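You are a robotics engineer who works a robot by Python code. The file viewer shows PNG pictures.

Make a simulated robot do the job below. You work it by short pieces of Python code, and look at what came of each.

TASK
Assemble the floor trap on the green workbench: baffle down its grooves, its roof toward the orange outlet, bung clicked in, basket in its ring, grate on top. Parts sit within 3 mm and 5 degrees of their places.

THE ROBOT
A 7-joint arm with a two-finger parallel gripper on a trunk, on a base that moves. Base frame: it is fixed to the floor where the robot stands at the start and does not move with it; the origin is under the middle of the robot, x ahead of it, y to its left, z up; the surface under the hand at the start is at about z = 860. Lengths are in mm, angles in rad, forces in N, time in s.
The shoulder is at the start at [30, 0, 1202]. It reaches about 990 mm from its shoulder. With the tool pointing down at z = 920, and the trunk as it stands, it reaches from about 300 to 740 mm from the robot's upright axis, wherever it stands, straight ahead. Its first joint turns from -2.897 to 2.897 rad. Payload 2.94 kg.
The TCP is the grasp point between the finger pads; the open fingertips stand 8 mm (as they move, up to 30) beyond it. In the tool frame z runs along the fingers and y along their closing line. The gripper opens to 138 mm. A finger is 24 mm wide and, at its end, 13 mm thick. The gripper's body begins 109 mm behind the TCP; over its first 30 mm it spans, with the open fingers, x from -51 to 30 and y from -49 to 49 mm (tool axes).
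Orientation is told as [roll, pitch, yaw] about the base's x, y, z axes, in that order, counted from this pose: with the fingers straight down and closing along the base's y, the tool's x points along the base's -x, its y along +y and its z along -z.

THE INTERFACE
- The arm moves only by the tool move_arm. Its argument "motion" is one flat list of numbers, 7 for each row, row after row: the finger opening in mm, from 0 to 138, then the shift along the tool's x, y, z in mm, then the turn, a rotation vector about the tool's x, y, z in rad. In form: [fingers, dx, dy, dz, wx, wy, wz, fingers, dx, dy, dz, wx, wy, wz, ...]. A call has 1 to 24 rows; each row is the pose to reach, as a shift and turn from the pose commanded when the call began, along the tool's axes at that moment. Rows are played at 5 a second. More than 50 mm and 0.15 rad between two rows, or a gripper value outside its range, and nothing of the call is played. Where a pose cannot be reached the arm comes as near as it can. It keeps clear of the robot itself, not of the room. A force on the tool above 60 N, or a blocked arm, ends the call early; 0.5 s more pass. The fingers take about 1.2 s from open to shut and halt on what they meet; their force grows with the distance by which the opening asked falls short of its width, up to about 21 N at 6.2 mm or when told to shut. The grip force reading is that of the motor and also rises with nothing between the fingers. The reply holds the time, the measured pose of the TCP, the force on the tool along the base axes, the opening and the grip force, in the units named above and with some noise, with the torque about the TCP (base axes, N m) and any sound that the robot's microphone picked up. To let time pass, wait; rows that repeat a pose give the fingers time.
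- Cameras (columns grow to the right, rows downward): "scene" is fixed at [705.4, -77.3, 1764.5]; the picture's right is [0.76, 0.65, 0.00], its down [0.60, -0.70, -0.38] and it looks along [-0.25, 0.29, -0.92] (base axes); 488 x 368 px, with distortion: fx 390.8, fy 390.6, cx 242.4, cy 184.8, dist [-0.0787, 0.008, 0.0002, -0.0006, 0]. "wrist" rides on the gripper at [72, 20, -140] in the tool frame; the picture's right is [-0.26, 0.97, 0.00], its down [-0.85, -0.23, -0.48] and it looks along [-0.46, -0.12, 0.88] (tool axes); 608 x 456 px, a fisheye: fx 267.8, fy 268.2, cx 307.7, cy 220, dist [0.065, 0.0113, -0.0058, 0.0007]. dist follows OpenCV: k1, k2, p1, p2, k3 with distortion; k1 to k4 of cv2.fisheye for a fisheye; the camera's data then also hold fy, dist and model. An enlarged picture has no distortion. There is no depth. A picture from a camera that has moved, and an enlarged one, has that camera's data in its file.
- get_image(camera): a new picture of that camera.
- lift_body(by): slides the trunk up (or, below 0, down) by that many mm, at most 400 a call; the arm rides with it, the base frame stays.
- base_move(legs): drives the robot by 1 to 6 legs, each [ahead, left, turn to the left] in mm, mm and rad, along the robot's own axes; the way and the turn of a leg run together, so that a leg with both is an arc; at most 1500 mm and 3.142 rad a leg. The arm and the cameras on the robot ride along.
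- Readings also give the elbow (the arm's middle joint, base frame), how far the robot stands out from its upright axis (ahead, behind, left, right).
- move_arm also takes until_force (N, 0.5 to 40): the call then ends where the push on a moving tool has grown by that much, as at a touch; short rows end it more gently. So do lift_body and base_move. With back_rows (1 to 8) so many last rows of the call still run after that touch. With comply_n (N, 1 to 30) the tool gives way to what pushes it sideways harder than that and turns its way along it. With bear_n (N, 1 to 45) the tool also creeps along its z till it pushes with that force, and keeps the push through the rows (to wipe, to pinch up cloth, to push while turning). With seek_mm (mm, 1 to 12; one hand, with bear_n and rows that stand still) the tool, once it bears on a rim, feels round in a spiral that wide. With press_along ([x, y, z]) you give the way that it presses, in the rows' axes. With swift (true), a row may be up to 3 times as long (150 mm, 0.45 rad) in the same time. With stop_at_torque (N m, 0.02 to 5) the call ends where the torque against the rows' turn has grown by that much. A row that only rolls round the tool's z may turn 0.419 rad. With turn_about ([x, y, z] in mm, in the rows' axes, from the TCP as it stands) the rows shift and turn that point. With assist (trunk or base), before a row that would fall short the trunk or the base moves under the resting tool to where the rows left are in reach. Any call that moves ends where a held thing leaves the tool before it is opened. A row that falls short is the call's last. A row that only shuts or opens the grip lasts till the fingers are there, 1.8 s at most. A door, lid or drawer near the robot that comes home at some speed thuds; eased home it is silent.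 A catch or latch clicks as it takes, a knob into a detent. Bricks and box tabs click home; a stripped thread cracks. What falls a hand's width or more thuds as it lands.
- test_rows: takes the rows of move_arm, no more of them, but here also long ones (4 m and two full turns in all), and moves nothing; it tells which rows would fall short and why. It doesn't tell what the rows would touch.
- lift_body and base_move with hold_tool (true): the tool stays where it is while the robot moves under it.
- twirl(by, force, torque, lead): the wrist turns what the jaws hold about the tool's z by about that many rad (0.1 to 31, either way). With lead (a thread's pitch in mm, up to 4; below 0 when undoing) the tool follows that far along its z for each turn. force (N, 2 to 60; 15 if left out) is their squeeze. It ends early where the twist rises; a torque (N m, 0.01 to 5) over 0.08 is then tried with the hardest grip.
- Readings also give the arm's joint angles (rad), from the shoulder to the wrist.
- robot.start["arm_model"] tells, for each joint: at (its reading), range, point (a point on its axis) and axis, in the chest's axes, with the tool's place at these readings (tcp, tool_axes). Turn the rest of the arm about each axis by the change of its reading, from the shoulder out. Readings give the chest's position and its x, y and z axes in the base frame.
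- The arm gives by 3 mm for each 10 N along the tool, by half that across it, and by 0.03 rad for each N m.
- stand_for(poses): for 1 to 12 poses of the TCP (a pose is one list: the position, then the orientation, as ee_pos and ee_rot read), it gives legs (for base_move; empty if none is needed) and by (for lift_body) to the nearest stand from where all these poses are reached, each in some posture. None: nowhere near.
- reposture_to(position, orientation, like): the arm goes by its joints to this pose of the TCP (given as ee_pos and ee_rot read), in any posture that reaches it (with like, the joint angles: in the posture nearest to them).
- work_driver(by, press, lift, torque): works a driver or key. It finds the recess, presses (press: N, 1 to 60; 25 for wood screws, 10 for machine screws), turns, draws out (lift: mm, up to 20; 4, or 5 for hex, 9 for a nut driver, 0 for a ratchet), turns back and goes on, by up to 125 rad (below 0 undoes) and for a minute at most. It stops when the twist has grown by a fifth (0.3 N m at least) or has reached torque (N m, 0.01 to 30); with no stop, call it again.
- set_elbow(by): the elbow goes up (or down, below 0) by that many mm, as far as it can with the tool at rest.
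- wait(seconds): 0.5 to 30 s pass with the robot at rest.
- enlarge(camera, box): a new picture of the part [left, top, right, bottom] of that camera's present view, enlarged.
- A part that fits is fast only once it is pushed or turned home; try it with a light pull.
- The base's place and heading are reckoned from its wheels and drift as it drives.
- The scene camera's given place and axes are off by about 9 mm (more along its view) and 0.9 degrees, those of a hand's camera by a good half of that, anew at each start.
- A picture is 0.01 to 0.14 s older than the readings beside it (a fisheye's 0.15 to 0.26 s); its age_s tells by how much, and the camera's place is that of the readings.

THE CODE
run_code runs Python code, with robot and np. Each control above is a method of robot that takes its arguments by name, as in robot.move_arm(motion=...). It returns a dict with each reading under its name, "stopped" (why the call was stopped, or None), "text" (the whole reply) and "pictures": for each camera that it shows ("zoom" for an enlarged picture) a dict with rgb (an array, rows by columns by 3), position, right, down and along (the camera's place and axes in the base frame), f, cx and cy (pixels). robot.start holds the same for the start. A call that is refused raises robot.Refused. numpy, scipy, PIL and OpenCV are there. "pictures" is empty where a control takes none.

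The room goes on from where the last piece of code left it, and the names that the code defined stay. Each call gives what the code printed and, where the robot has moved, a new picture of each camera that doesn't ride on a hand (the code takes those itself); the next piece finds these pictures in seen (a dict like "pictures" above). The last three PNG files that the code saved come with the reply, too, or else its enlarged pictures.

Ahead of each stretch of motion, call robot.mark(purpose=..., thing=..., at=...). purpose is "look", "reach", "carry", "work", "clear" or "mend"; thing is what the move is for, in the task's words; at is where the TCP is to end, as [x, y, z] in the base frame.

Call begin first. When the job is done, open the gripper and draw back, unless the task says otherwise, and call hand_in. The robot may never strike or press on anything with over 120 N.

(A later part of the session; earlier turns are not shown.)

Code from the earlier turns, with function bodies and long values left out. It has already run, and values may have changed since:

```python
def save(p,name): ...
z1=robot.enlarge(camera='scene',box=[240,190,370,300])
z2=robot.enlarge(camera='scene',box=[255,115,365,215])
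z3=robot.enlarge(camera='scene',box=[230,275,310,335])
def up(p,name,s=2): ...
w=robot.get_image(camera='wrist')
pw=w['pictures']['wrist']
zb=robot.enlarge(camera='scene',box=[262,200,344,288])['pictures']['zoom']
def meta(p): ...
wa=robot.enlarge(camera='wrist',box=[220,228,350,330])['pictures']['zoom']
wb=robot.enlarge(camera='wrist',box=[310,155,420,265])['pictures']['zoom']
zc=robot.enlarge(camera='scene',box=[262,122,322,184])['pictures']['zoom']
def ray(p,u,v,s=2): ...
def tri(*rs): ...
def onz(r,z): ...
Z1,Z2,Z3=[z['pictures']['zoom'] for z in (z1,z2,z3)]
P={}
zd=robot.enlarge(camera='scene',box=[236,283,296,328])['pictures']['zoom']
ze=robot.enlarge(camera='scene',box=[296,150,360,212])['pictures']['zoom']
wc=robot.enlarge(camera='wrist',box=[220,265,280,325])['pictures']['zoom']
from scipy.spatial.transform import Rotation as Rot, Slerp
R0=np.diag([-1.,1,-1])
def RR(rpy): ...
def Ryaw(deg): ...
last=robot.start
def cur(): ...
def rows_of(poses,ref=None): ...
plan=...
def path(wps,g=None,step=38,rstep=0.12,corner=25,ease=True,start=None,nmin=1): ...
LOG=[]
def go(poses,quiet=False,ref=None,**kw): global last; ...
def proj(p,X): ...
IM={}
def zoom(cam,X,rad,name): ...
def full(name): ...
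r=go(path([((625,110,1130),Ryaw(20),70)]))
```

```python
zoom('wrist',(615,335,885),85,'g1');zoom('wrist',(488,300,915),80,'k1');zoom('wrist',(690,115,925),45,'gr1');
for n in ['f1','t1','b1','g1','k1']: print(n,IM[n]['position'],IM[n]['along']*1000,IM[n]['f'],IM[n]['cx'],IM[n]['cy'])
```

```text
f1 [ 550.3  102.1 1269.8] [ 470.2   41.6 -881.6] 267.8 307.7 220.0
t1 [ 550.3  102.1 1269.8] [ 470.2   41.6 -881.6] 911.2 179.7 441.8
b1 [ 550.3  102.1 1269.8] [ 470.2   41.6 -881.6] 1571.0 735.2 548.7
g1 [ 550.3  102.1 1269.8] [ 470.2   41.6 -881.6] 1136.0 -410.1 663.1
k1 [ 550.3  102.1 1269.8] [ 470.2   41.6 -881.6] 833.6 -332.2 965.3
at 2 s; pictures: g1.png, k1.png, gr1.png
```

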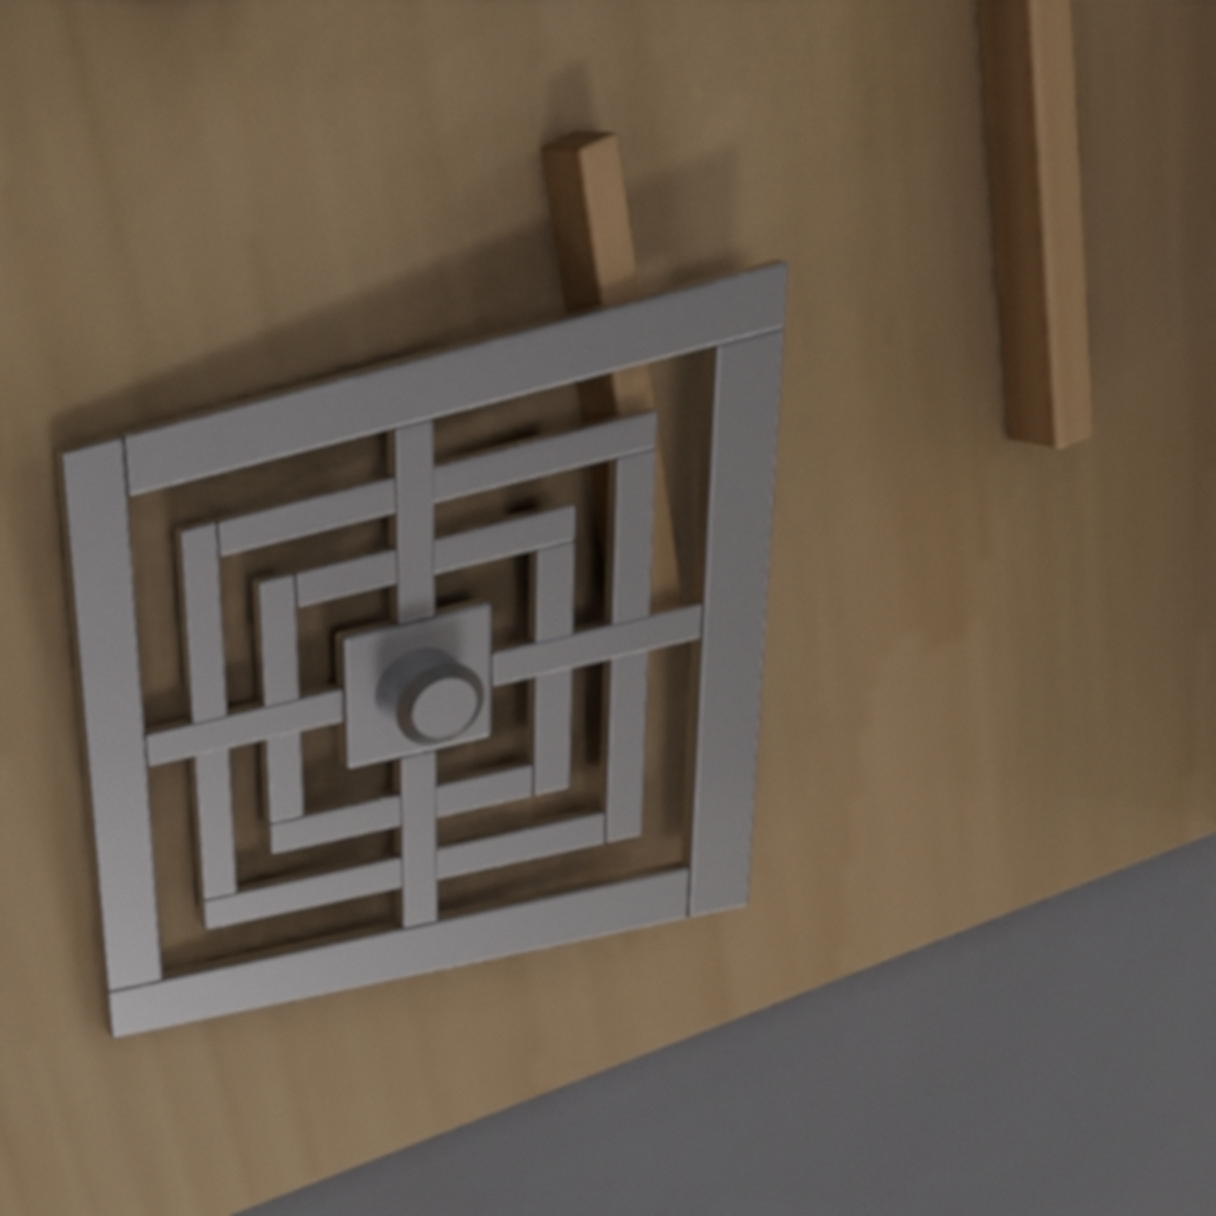

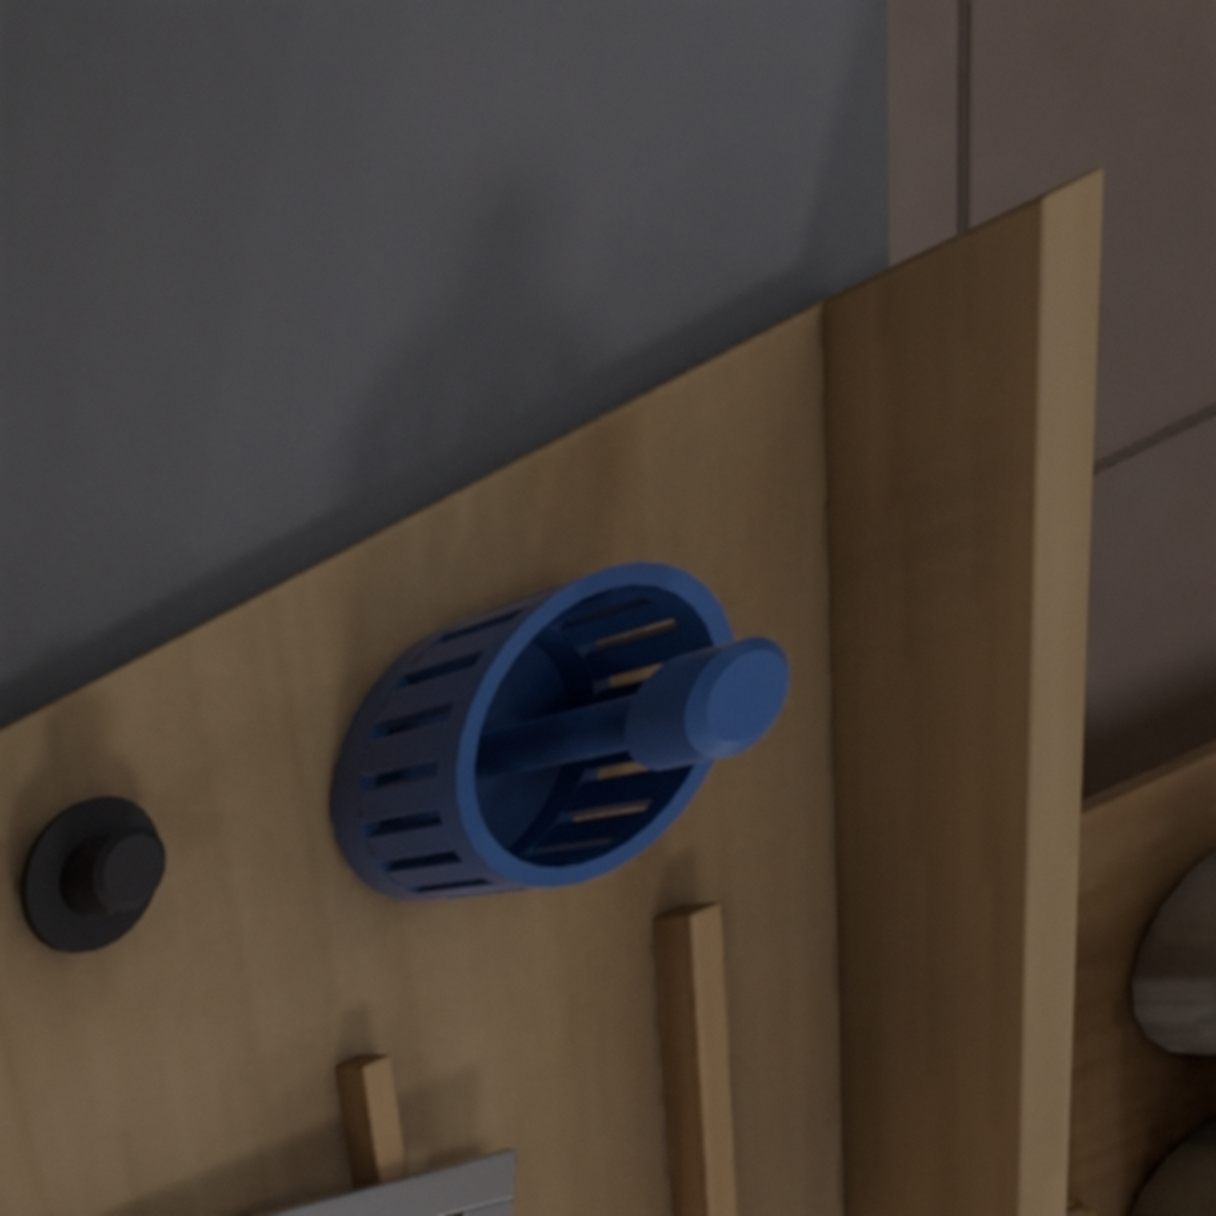

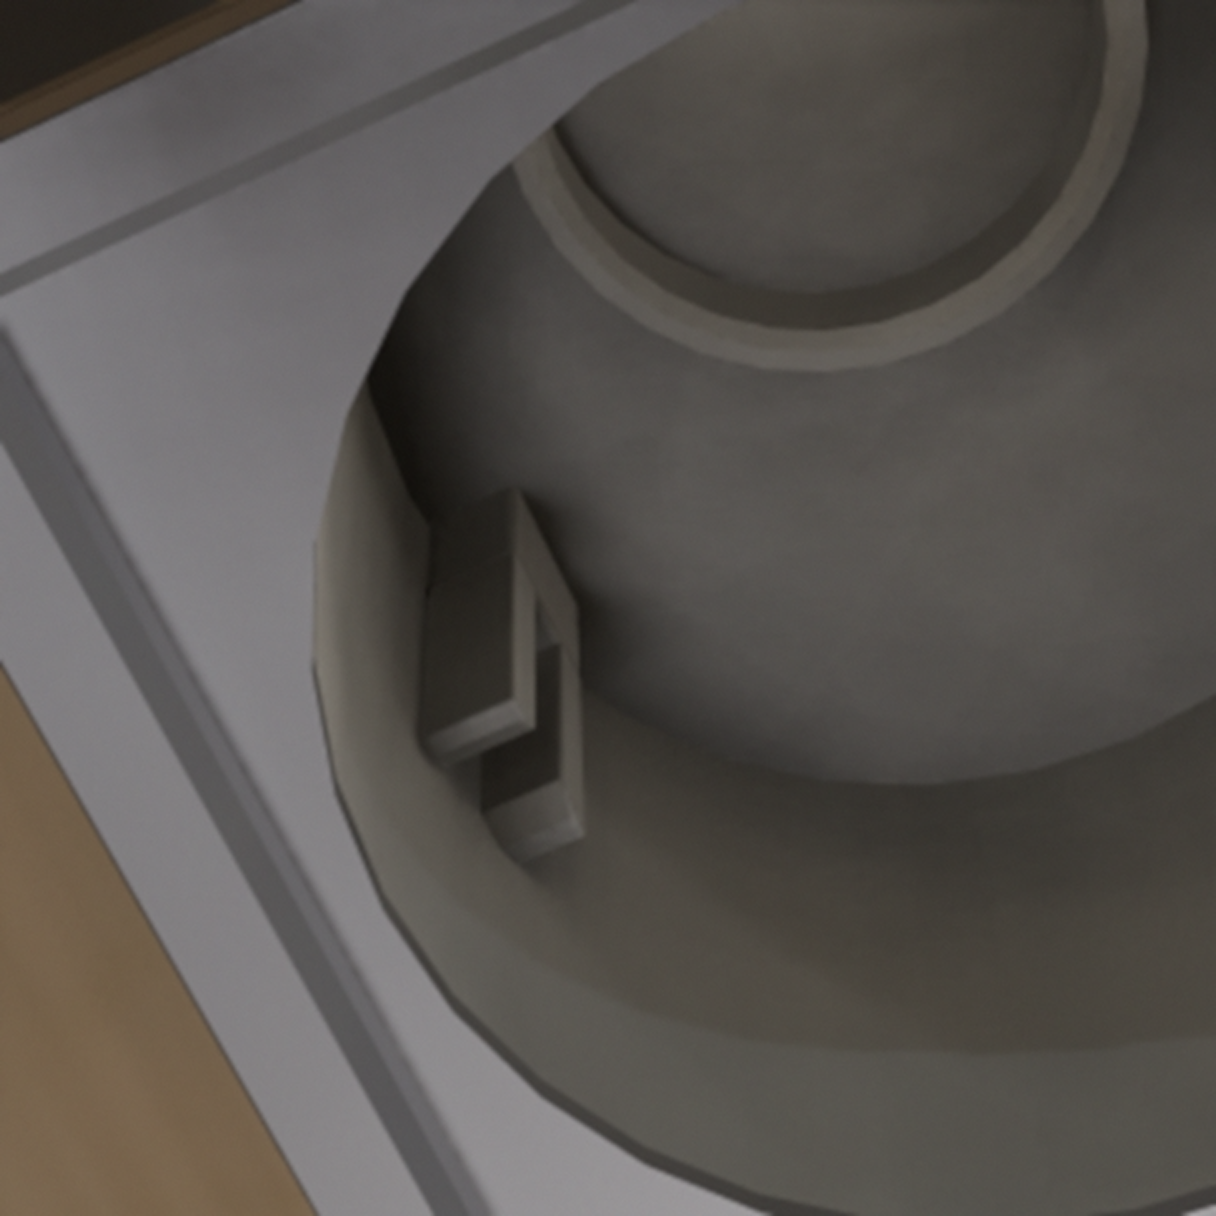

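```python
from scipy.optimize import least_squares
OBS={
'A':dict(zb=(279,35),wa=(745,447),t1=(752,200)),
'B':dict(zb=(801,130),wa=(1137,755)),
'C':dict(zb=(743,658),wa=(733,1003),t1=(350,1113)),
'D':dict(zb=(189,549),wc=(735,634),b1=(888,513)),
'Db':dict(zb=(167,617),wc=(856,76),b1=(1010,249)),
'Ab':dict(wa=(752,190),t1=(646,123)),
'r1':dict(zd=(384,422),wc=(457,571),b1=(404,615)),
'r2':dict(zd=(432,150),wc=(617,426),b1=(655,490)),
'r3':dict(zd=(649,195),b1=(779,694)),
'r4':dict(wc=(620,674),b1=(534,811)),
'r5':dict(zd=(127,369),wc=(265,444),b1=(237,367)),
'r6':dict(zd=(862,524),wc=(795,793)),
'tLb':dict(zd=(390,430),wc=(410,709),b1=(331,699)),
'tLf':dict(zd=(396,404),wc=(424,696),b1=(355,686)),
'tRb':dict(zd=(608,475),wc=(568,812),b1=(465,894)),
'tRf':dict(zd=(612,448),wc=(583,797),b1=(488,880)),
'g1':dict(ze=(308,31),wb=(761,569),g1=(787,264)),
'g2':dict(ze=(820,201),wb=(998,933),g1=(747,905)),
'g3':dict(ze=(669,688),wb=(551,1136),g1=(113,1037)),
'g4':dict(ze=(146,509),wb=(294,815),g1=(63,456)),
'gk':dict(ze=(495,335),wb=(654,908),g1=(444,707)),
'bask':dict(zc=(418,132),wb=(613,422),k1=(747,695)),
'bung':dict(zc=(275,564),wb=(214,528),k1=(134,870)),
'ra':dict(zc=(589,436),wb=(594,518),g1=(616,136)),
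'rb':dict(zc=(584,458),wb=(571,539),g1=(580,149)),
'rc':dict(zc=(633,161),wb=(861,298),k1=(720,905)),
'rd':dict(zc=(629,183),wb=(838,319),k1=(690,912)),
}
LEVEL=[['A','B','C','D'],['Ab','Db'],['ra','rb','rc','rd']]
VERT=[('A','Ab'),('D','Db')]
CAL={'scene':np.zeros(6),'wrist':np.zeros(6)};ST={}
def skey(p): return tuple(np.round(p['position'],1))
def corr(p,cal=None,st=None):
    cal=cal or CAL; st=ST if st is None else st
    d=cal[p['cam']]+(st.get(skey(p),0) if p['cam']=='wrist' else 0)
    M=np.c_[p['right'],p['down'],p['along']];q=dict(p)
    q['position']=p['position']+M@d[:3];M=M@Rot.from_rotvec(d[3:]).as_matrix()
    q['right'],q['down'],q['along']=M.T;return q
def pj(n,X): return (proj(corr(IM[n]),X)+.5)*2-.5
def ry(n,u,v): return ray(corr(IM[n]),u,v)
EXTRA=[]
def BA(verbose=True):
    global CAL,ST
    names=list(OBS);keys=sorted({skey(IM[i]) for o in OBS.values() for i in o if IM[i]['cam']=='wrist'})
    x0=np.r_[CAL['scene'],CAL['wrist'],np.zeros(6*len(keys)),np.concatenate([tri(*[ry(i,*uv) for i,uv in OBS[n].items()])[0] for n in names])]
    ims=sorted({i for o in OBS.values() for i in o})
    idx={i:[k for k,n in enumerate(names) if i in OBS[n]] for i in ims}
    uv={i:np.array([OBS[names[k]][i] for k in idx[i]],float) for i in ims}
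    def un(x): return {'scene':x[:6],'wrist':x[6:12]},{k:x[12+6*j:18+6*j] for j,k in enumerate(keys)},x[12+6*len(keys):].reshape(-1,3)
    def res(x,show=False):
        cal,st,X=un(x);r=[];Pn=dict(zip(names,X))
        for i in ims:
            e=(proj(corr(IM[i],cal,st),X[idx[i]])+.5)*2-.5-uv[i];r.append(e.ravel()/1.5)
            if show:
                print(i,'rms %.1f'%np.sqrt((e**2).mean()),[(names[k],ee.round(0).tolist()) for k,ee in zip(idx[i],e) if np.abs(ee).max()>4])
        r.append(cal['scene']/np.array([6,6,10,.01,.01,.01]));r.append(cal['wrist']/np.array([3,3,5,.006,.006,.006]))
        for k in keys:r.append(st[k]/np.array([.2,.2,.2,.0005,.0005,.0005]))
        for g in LEVEL: z=np.array([Pn[n][2] for n in g]);r.append((z-z.mean())/.2)
        for a,b in VERT: r.append((Pn[a]-Pn[b])[:2]/.4)
        for f in EXTRA: r.append(f(cal,st,Pn))
        return np.concatenate(r)
    s=least_squares(res,x0,x_scale='jac',loss='soft_l1',f_scale=2)
    CAL,ST,X=un(s.x);P.update(zip(names,X));res(s.x,verbose)
    sd=np.sqrt(np.diag(np.linalg.inv(s.jac.T@s.jac)))
    for j,c in enumerate(CAL): print(c,CAL[c][:3],np.degrees(CAL[c][3:]),'+-',sd[6*j:6*j+3],np.degrees(sd[6*j+3:6*j+6]))
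    if verbose:
        for n,x,e in zip(names,X,sd[12+6*len(keys):].reshape(-1,3)):print(n,x,e)
BA()
```

```text
b1 rms 1.0 []
g1 rms 0.8 []
k1 rms 1.4 []
t1 rms 0.8 []
wa rms 8.8 [('C', [20.0, 15.0])]
wb rms 1.0 []
wc rms 0.8 []
zb rms 1.0 []
zc rms 0.7 []
zd rms 0.5 []
ze rms 0.8 []
scene [-1.26  6.11  7.86] [-0.91 -0.19 -0.04] +- [3.35 3.58 4.63] [0.16 0.16 0.18]
wrist [ 0.03  0.51 -2.96] [-0.64  0.43  0.46] +- [2.58 2.65 4.25] [0.08 0.12 0.18]
A [587.96 171.34 970.35] [2.48 2.5  4.23]
B [702.9  236.4  970.45] [2.26 2.24 4.24]
C [767.69 121.24 970.3 ] [2.51 2.47 4.24]
D [652.77  56.32 970.48] [2.71 2.73 4.23]
Db [652.58  56.31 863.98] [2.73 2.78 4.3 ]
Ab [588.16 171.06 863.98] [2.5  2.55 4.31]
r1 [693.52 -13.43 902.23] [2.89 2.93 4.3 ]
r2 [676.26  17.32 899.42] [2.81 2.86 4.3 ]
r3 [701.75  31.64 899.31] [2.77 2.8  4.33]
r4 [719.27   0.74 901.57] [2.88 2.9  4.37]
r5 [663.87 -30.25 901.96] [2.95 3.01 4.3 ]
r6 [748.29  17.16 902.42] [2.8  2.81 4.32]
tLb [695.17 -15.44 926.01] [2.89 2.92 4.28]
tLf [693.59 -12.62 925.76] [2.88 2.91 4.28]
tRb [719.33  -1.73 926.44] [2.84 2.86 4.29]
tRf [717.61   1.08 925.93] [2.83 2.86 4.29]
g1 [554.91 362.98 880.5 ] [2.14 2.17 4.33]
g2 [658.02 401.63 878.12] [1.96 1.96 4.38]
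g3 [695.78 299.4  866.19] [2.14 2.16 4.37]
g4 [593.04 260.52 868.99] [2.3  2.35 4.32]
gk [625.78 329.65 885.86] [2.12 2.14 4.33]
bask [485.91 331.13 942.53] [2.27 2.3  4.26]
bung [512.01 260.19 890.96] [2.39 2.45 4.29]
ra [539.21 333.34 872.76] [2.21 2.25 4.32]
rb [541.65 328.29 872.93] [2.22 2.25 4.32]
rc [506.6  390.93 872.83] [2.15 2.2  4.33]
rd [509.04 385.9  872.89] [2.16 2.21 4.33]
at 2 s; pictures: none, as the robot has not moved
```

```python
del OBS['C']['wa']
def zbox(cam,box,name):
    z=robot.enlarge(camera=cam,box=box)['pictures']['zoom'];z['cam']=cam;z['ee']=cur();z['gap']=last['finger_gap'];IM[name]=z;up(z,name+'.png');return z
zbox('wrist',[180,190,290,300],'fl1');zbox('wrist',[320,158,430,268],'fr1');
```

```text
at 2 s; pictures: fl1.png, fr1.png
```

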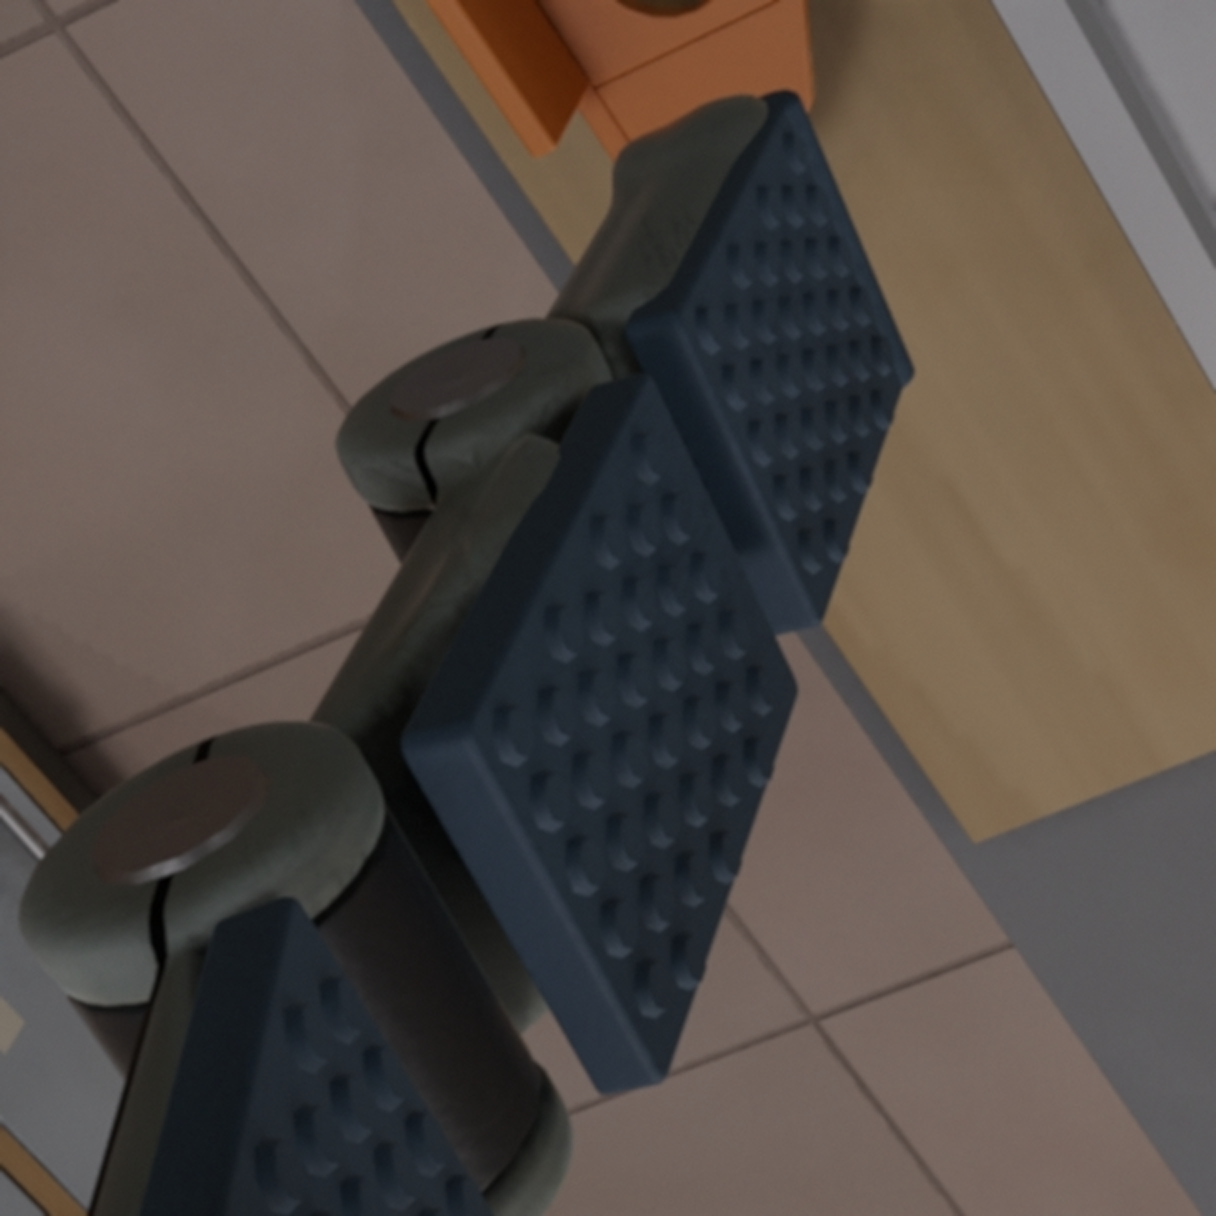

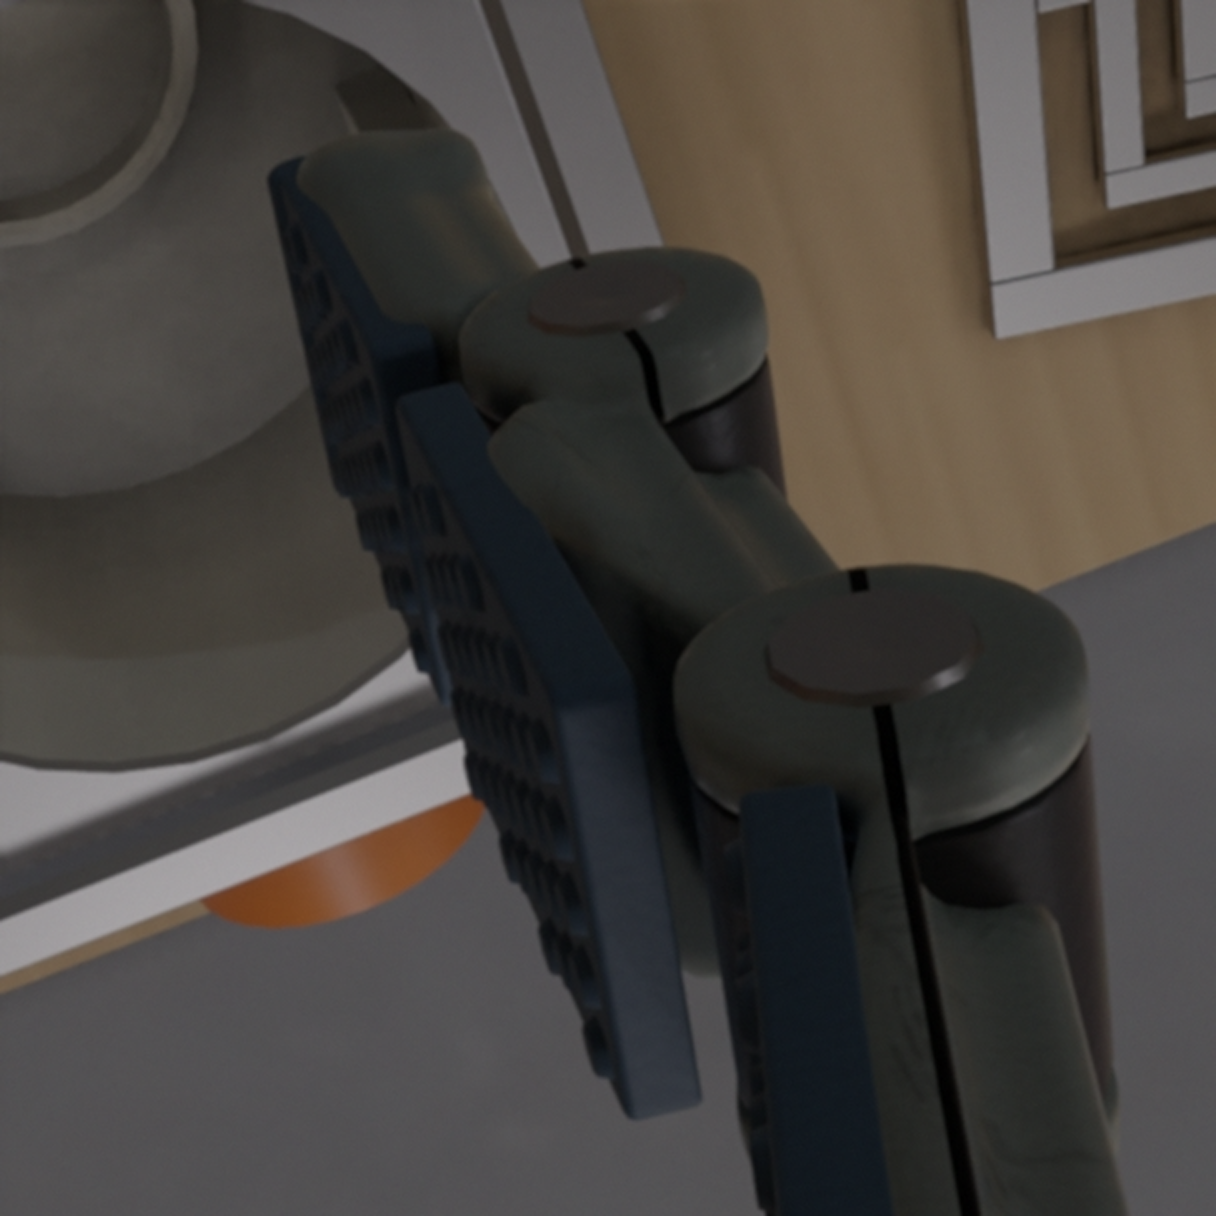

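```python
FING={ # name: [(image,uv,sx,sy)]
'dt':[('fl1',(796,93),1,-1),('fl1',(914,374),-1,-1),('fr1',(268,172),1,1),('fr1',(338,494),-1,1)],
'db':[('fl1',(674,314),1,-1),('fl1',(822,626),-1,-1),('fr1',(380,345),1,1),('fr1',(446,703),-1,1)],
'mt':[('fl1',(648,374),1,-1),('fl1',(798,690),-1,-1),('fr1',(397,402),1,1)],
'mb':[('fl1',(469,737),1,-1),('fl1',(664,1080),-1,-1),('fr1',(560,710),1,1),('fr1',(628,1118),-1,1)],
'mo':[('fl1',(403,745),1,-1),('fl1',(603,1094),-1,-1),('fr1',(634,697),1,1),('fr1',(701,1104),-1,1)],
'j1':[('fl1',(459,379),1,-1),('fr1',(606,299),1,1)],
'j2':[('fl1',(179,820),1,-1),('fr1',(873,647),1,1)],
}
def toolray(n,uv,cal=None):
    p=IM[n];o,d=ray(corr(p,cal,{}),*uv);e,R=p['ee'];return R.T@(o-e),R.T@d
def fing(cal,k):
    rs=[]
    for n,uv,sx,sy in FING[k]:
        o,d=toolray(n,uv,cal);S=np.array([sx,sy,1.]);rs.append((o*S,d*S))
    x,e=tri(*rs);return x,np.concatenate([np.cross(x-o,d) for o,d in rs])
print(toolray('fl1',(0,0),{'wrist':np.zeros(6)})[0],toolray('fl1',(0,0))[0])
for k in FING: x,e=fing(CAL,k);print(k,x,np.abs(e).max())
def fres(cal,st,Pn):
    return np.concatenate([fing(cal,k)[1]/.2 for k in FING])
EXTRA=[fres]
BA(False)
for k in FING: x,e=fing(CAL,k);print(k,x,np.abs(e).max())
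print(toolray('fl1',(0,0))[0])
o,d=toolray('wb',(1008,156));print('open tip near',o+d*(68.9-o[1])/d[1]);o,d=toolray('wb',(1046,522));print('open tip far',o+d*(68.9-o[1])/d[1])
```

```text
[  73.33   19.39 -139.92] [  74.25   19.66 -142.76]
dt [11.75 34.46 26.81] 2.963771581731967
db [11.67 36.07 -3.9 ] 2.8802804299527907
mt [ 11.78  37.03 -11.12] 3.861658949331142
mb [ 11.2   36.68 -43.58] 2.6882197388667777
mo [ 11.27  39.89 -43.56] 2.635257604076415
j1 [ 22.44  41.08 -27.38] 0.12618576968654338
j2 [ 22.69  41.81 -61.37] 0.12362974720851128
scene [1.28 3.12 9.33] [-0.92 -0.25  0.1 ] +- [2.22 2.87 3.99] [0.13 0.13 0.1 ]
wrist [ 3.67  0.29 -2.84] [-0.55  0.34  0.55] +- [0.3  2.29 3.84] [0.07 0.09 0.06]
dt [11.8  34.77 28.3 ] 0.15764907289747043
db [11.69 36.39 -2.75] 0.20377309499063756
mt [11.53 36.27 -9.97] 0.05576343591977917
mb [ 11.18  37.03 -42.78] 0.09994737167817647
mo [ 11.25  40.27 -42.78] 0.2678889228409176
j1 [13.05 48.12 -7.34] 0.05423211444905007
j2 [ 13.28  48.96 -47.16] 0.05912218011733472
[  73.42   23.21 -142.57]
open tip near [ 9.22 68.9  14.55]
open tip far [-14.92  68.9   14.04]
at 2 s; pictures: none, as the robot has not moved
```

```python
FING['ot']=[('wb',(1008,156),1,1),('wb',(1046,522),-1,1)]
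def fres2(cal,st,Pn):
    return np.array([(fing(cal,'dt')[0][0]-11.8)/.2,(fing(cal,'ot')[0][2]-8)/1.])
EXTRA=[fres,fres2]
OBS.update({
'GrN1':dict(wa=(658,722),gr1=(535,727)), # near rib, inner lower chamfer corner
'GrN2':dict(wa=(675,729),gr1=(560,779)),
'GrNb':dict(wa=(677,657),gr1=(560,645)),
'bLb':dict(wc=(322,273),b1=(319,299)),
})
BA(True)
def frame():
    global TC,TH,U,V
    TC=(P['A']+P['B']+P['C']+P['D'])/4
    d=P['B']-P['A']+P['C']-P['D'];e=P['A']-P['D']+P['B']-P['C']
    TH=(np.arctan2(d[1],d[0])+np.arctan2(e[1],e[0])-np.pi/2)/2
    U=np.array([np.cos(TH),np.sin(TH),0]);V=np.array([-np.sin(TH),np.cos(TH),0]);print('TC',TC,np.degrees(TH))
def T(X): X=np.array(X);return np.array([(X-TC)@U,(X-TC)@V,X[...,2]]).T
def W(u,v,z): x=TC+u*U+v*V;x[2]=z;return x
frame()
for n in P:
    if n in OBS: print(n,T(P[n]))
```

```text
b1 rms 1.0 []
g1 rms 0.8 []
gr1 rms 0.2 []
k1 rms 1.4 []
t1 rms 0.6 []
wa rms 0.8 []
wb rms 1.0 []
wc rms 0.9 []
zb rms 0.8 []
zc rms 0.6 []
zd rms 0.5 []
ze rms 0.7 []
scene [0.84 2.66 9.65] [-0.93 -0.22  0.1 ] +- [1.98 2.43 2.35] [0.13 0.13 0.08]
wrist [ 3.66  0.4  -3.19] [-0.57  0.34  0.56] +- [0.23 0.51 2.25] [0.07 0.07 0.06]
A [587.15 174.44 971.17] [0.98 0.38 2.05]
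B [701.93 239.09 971.25] [1.02 0.51 2.05]
C [766.69 124.32 971.17] [1.06 0.5  2.06]
D [651.57  59.55 971.27] [1.02 0.44 2.05]
Db [651.33  59.46 864.84] [1.05 0.52 2.11]
Ab [587.31 174.12 864.85] [1.02 0.46 2.11]
r1 [692.1  -10.25 902.92] [1.09 0.6  2.16]
r2 [674.94  20.49 900.15] [1.07 0.55 2.14]
r3 [700.41  34.75 899.99] [1.07 0.55 2.2 ]
r4 [717.85   3.84 902.19] [1.18 0.67 2.26]
r5 [662.47 -26.98 902.69] [1.09 0.62 2.16]
r6 [746.85  20.17 903.02] [1.1  0.59 2.17]
tLb [693.77 -12.24 926.67] [1.09 0.58 2.15]
tLf [692.2   -9.42 926.42] [1.08 0.58 2.15]
tRb [717.92   1.4  927.06] [1.09 0.57 2.15]
tRf [716.2    4.21 926.55] [1.08 0.57 2.15]
g1 [554.53 365.61 881.48] [0.98 0.5  2.03]
g2 [657.48 403.97 878.94] [0.98 0.57 2.05]
g3 [694.95 301.91 866.98] [1.   0.54 2.09]
g4 [592.33 263.33 869.96] [1.   0.47 2.06]
gk [625.17 332.23 886.75] [0.97 0.5  2.04]
bask [485.7  334.01 943.5 ] [0.97 0.43 1.99]
bung [511.51 263.17 892.02] [1.01 0.45 2.04]
ra [538.79 336.08 873.79] [0.99 0.46 2.  ]
rb [541.22 331.03 873.97] [0.99 0.45 2.  ]
rc [506.39 393.58 873.86] [1.  0.5 2. ]
rd [508.81 388.56 873.93] [1.  0.5 2. ]
GrN1 [703.67 115.76 925.04] [1.09 0.44 2.23]
GrN2 [709.43 118.29 922.57] [1.09 0.45 2.22]
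GrNb [707.84 118.26 897.38] [1.1  0.48 2.26]
bLb [664.43 -29.35 864.56] [1.15 0.72 2.24]
TC [676.84 149.35 971.22] 29.36689035557568
A [-65.86  65.84 971.17]
B [ 65.88  65.9  971.25]
C [ 66.03 -65.88 971.17]
D [-66.06 -65.87 971.27]
Db [-66.32 -65.83 864.84]
bask [-76.02 254.67 943.5 ]
bung [-88.27 180.27 892.02]
gk [ 44.66 184.71 886.75]
g1 [ -0.54 248.45 881.48]
g2 [108.   231.39 878.94]
g3 [ 90.6  124.08 866.98]
g4 [-17.75 140.77 869.96]
Ab [-65.88  65.49 864.85]
r1 [ -64.96 -146.57  902.92]
r2 [ -64.85 -111.37  900.15]
r3 [ -35.65 -111.44  899.99]
r4 [ -35.61 -146.93  902.19]
r5 [ -98.99 -146.63  902.69]
r6 [  -2.33 -146.92  903.02]
tLb [ -64.48 -149.13  926.67]
tLf [ -64.47 -145.9   926.42]
tRb [ -36.75 -149.08  927.06]
tRf [ -36.87 -145.79  926.55]
ra [-28.74 230.43 873.79]
rb [-29.1  224.84 873.97]
rc [-28.77 296.44 873.86]
rd [-29.13 290.87 873.93]
GrN1 [  6.91 -42.43 925.04]
GrN2 [ 13.18 -43.05 922.57]
GrNb [ 11.77 -42.3  897.38]
bLb [ -98.45 -149.66  864.56]
at 2 s; pictures: none, as the robot has not moved
```

```python
def onplane(r,n,c): o,d=r;return o+d*((c-o)@n)/(d@n)
def circ(obs,x0,zfix=None):
    def f(x):
        z=x[2] if zfix is None else zfix
        return [np.linalg.norm(onz(ry(n,*uv),z)[:2]-x[:2])-x[3] for n,l in obs.items() for uv in l]
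    s=least_squares(f,x0);x=s.x.copy()
    if zfix is not None:x[2]=zfix
    print('circle',x[:3],'T',T(x[:3]),'r %.2f'%x[3],'res',np.abs(s.fun).max().round(2));return x
bore=circ(dict(zb=[(495,141),(707,362),(510,550),(289,330)],t1=[(520,417),(239,700),(500,940)],wa=[(745,572),(961,725),(750,885),(535,722)]),[677,149,963,50])
ro=circ(dict(zb=[(362,289),(471,390),(385,494),(292,315)],gr1=[(820,371),(1147,40),(515,172),(610,301),(1050,277)]),[655,137,880,28])
ri=circ(dict(zb=[(362,301),(459,392),(380,483),(292,334)],gr1=[(820,330),(1104,40),(551,135),(625,262),(1020,245)]),[655,137,880,25])
fl=circ(dict(zb=[(450,233),(642,430),(600,310),(370,245)],gr1=[(900,786),(1200,700),(700,750)],wa=[(760,643),(860,620)]),[677,149,870,50])
ho=circ(dict(zd=[(520,206),(602,295),(520,376),(438,285)],b1=[(598,566),(694,650),(615,729),(519,640)],wc=[(622,487),(701,548),(630,600),(551,535)]),[696,14,901,11])
for n,uv in dict(Ltop=(513,220),Lin=(526,227),Rin=(547,228),Rtop=(564,232),b0=(507,256),b1=(528,259),f0=(487,271),f1=(537,280)).items():
    print('far',n,T(onplane(ry('zb',*uv),V,W(0,42.5,0))))
for n,uv in dict(Lout=(512,700),Ltop=(520,709),Lin=(535,727),Rin=(560,779),Rtop=(573,818),Rout=(585,835),b0=(536,598),b1=(560,645),f0=(517,488),f1=(577,606)).items():
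    print('near',n,T(onplane(ry('gr1',*uv),V,W(0,-42.5,0))))
for n,uv in dict(a=(712,284),d=(108,565),c=(363,1033)).items(): print('seat',n,T(onz(ry('t1',*uv),bore[2])))
for n,uv in dict(a=(315,83),b=(752,165)).items(): print('seat',n,T(onz(ry('zb',*uv),bore[2])))
bk=circ(dict(zc=[(286,215),(520,225),(400,324)],wb=[(575,216),(706,330),(440,350),(555,465)],k1=[(640,562),(457,780),(540,886)]),[486,334,915,24])
bf=circ(dict(zc=[(203,603),(336,603),(270,663)],wb=[(138,487),(274,487),(205,428)],k1=[(22,890),(112,796),(75,952)]),[511,263,877,13])
```

```text
circle [676.49 149.13 964.58] T [ -0.4   -0.02 964.58] r 51.40 res 0.3
circle [655.46 136.95 889.79] T [-24.71  -0.32 889.79] r 28.04 res 0.24
circle [655.45 137.07 888.35] T [-24.66  -0.22 888.35] r 24.69 res 0.43
circle [676.62 148.75 877.58] T [ -0.49  -0.41 877.58] r 51.92 res 0.38
circle [695.19  13.96 901.41] T [ -50.4  -126.99  901.41] r 10.74 res 0.27
far Ltop [  3.36  42.5  927.8 ]
far Lin [  7.39  42.5  923.8 ]
far Rin [ 12.52  42.5  926.41]
far Rtop [ 17.11  42.5  925.72]
far b0 [  6.76  42.5  894.06]
far b1 [ 12.35  42.5  894.98]
far f0 [  3.86  42.5  876.02]
far f1 [ 17.68  42.5  876.52]
near Lout [  2.66 -42.5  928.2 ]
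near Ltop [  4.18 -42.5  926.92]
near Lin [  7.07 -42.5  924.73]
near Rin [ 11.96 -42.5  925.52]
near Rtop [ 14.48 -42.5  928.36]
near Rout [ 16.87 -42.5  927.13]
near b0 [  7.2 -42.5 896.3]
near b1 [ 12.21 -42.5  896.32]
near f0 [  3.09 -42.5  878.89]
near f1 [ 16.08 -42.5  878.82]
seat a [-54.82  56.48 964.58]
seat d [-54.93 -55.97 964.58]
seat c [ 53.39 -56.96 964.58]
seat a [-54.75  57.18 964.58]
seat b [ 56.35  57.04 964.58]
circle [485.92 334.45 906.69] T [-75.61 254.93 906.69] r 23.99 res 0.41
circle [511.72 262.7  873.63] T [-88.31 179.76 873.63] r 13.61 res 0.42
at 2 s; pictures: none, as the robot has not moved
```

```python
YAW=np.degrees(TH)
tgt=W(-50.6,-151,975);print(tgt)
robot.mark(purpose='reach',thing='baffle',at=[float(tgt[0]),float(tgt[1]),937])
r=go(path([(W(-51,-147,1020),Ryaw(YAW),30),(tgt,Ryaw(YAW),26)],step=32))
full('f2');zoom('wrist',(700,5,915),62,'b2');zoom('wrist',(677,149,960),100,'t2');
```

```text
[706.79  -7.06 975.  ]
clock: 4.6
ee_pos: [706.6, -5.6, 974.6]
ee_rot: [-0.004, -0.002, 0.515]
ft_force: [0.0, 0.6, 0.0]
ft_torque: [0.02, -0.03, 0.0]
finger_gap: 27.3
grip_force: 0.1
joint angles: [-0.019, 1.1, -0.066, 0.826, 0.061, 1.216, -0.546]
elbow: [368.2, 5.4, 1336.7]
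joints allow a turn about the tool's z of: [3.84, -2.618]
trunk travel left (down, up): [-422.0, 32.0]
robot x, y, heading: [-0.6, 3.4, 0.001]
stands out: [759.0, 283.0, 283.0, 283.0]
chest position: [0.3, 1.1, 1201.9]
chest axes: [[1.0, 0.0, 0.0], [0.0, 1.0, 0.0], [0.0, 0.0, 1.0]]
at 5 s; pictures: scene, f2.png, b2.png, t2.png
```

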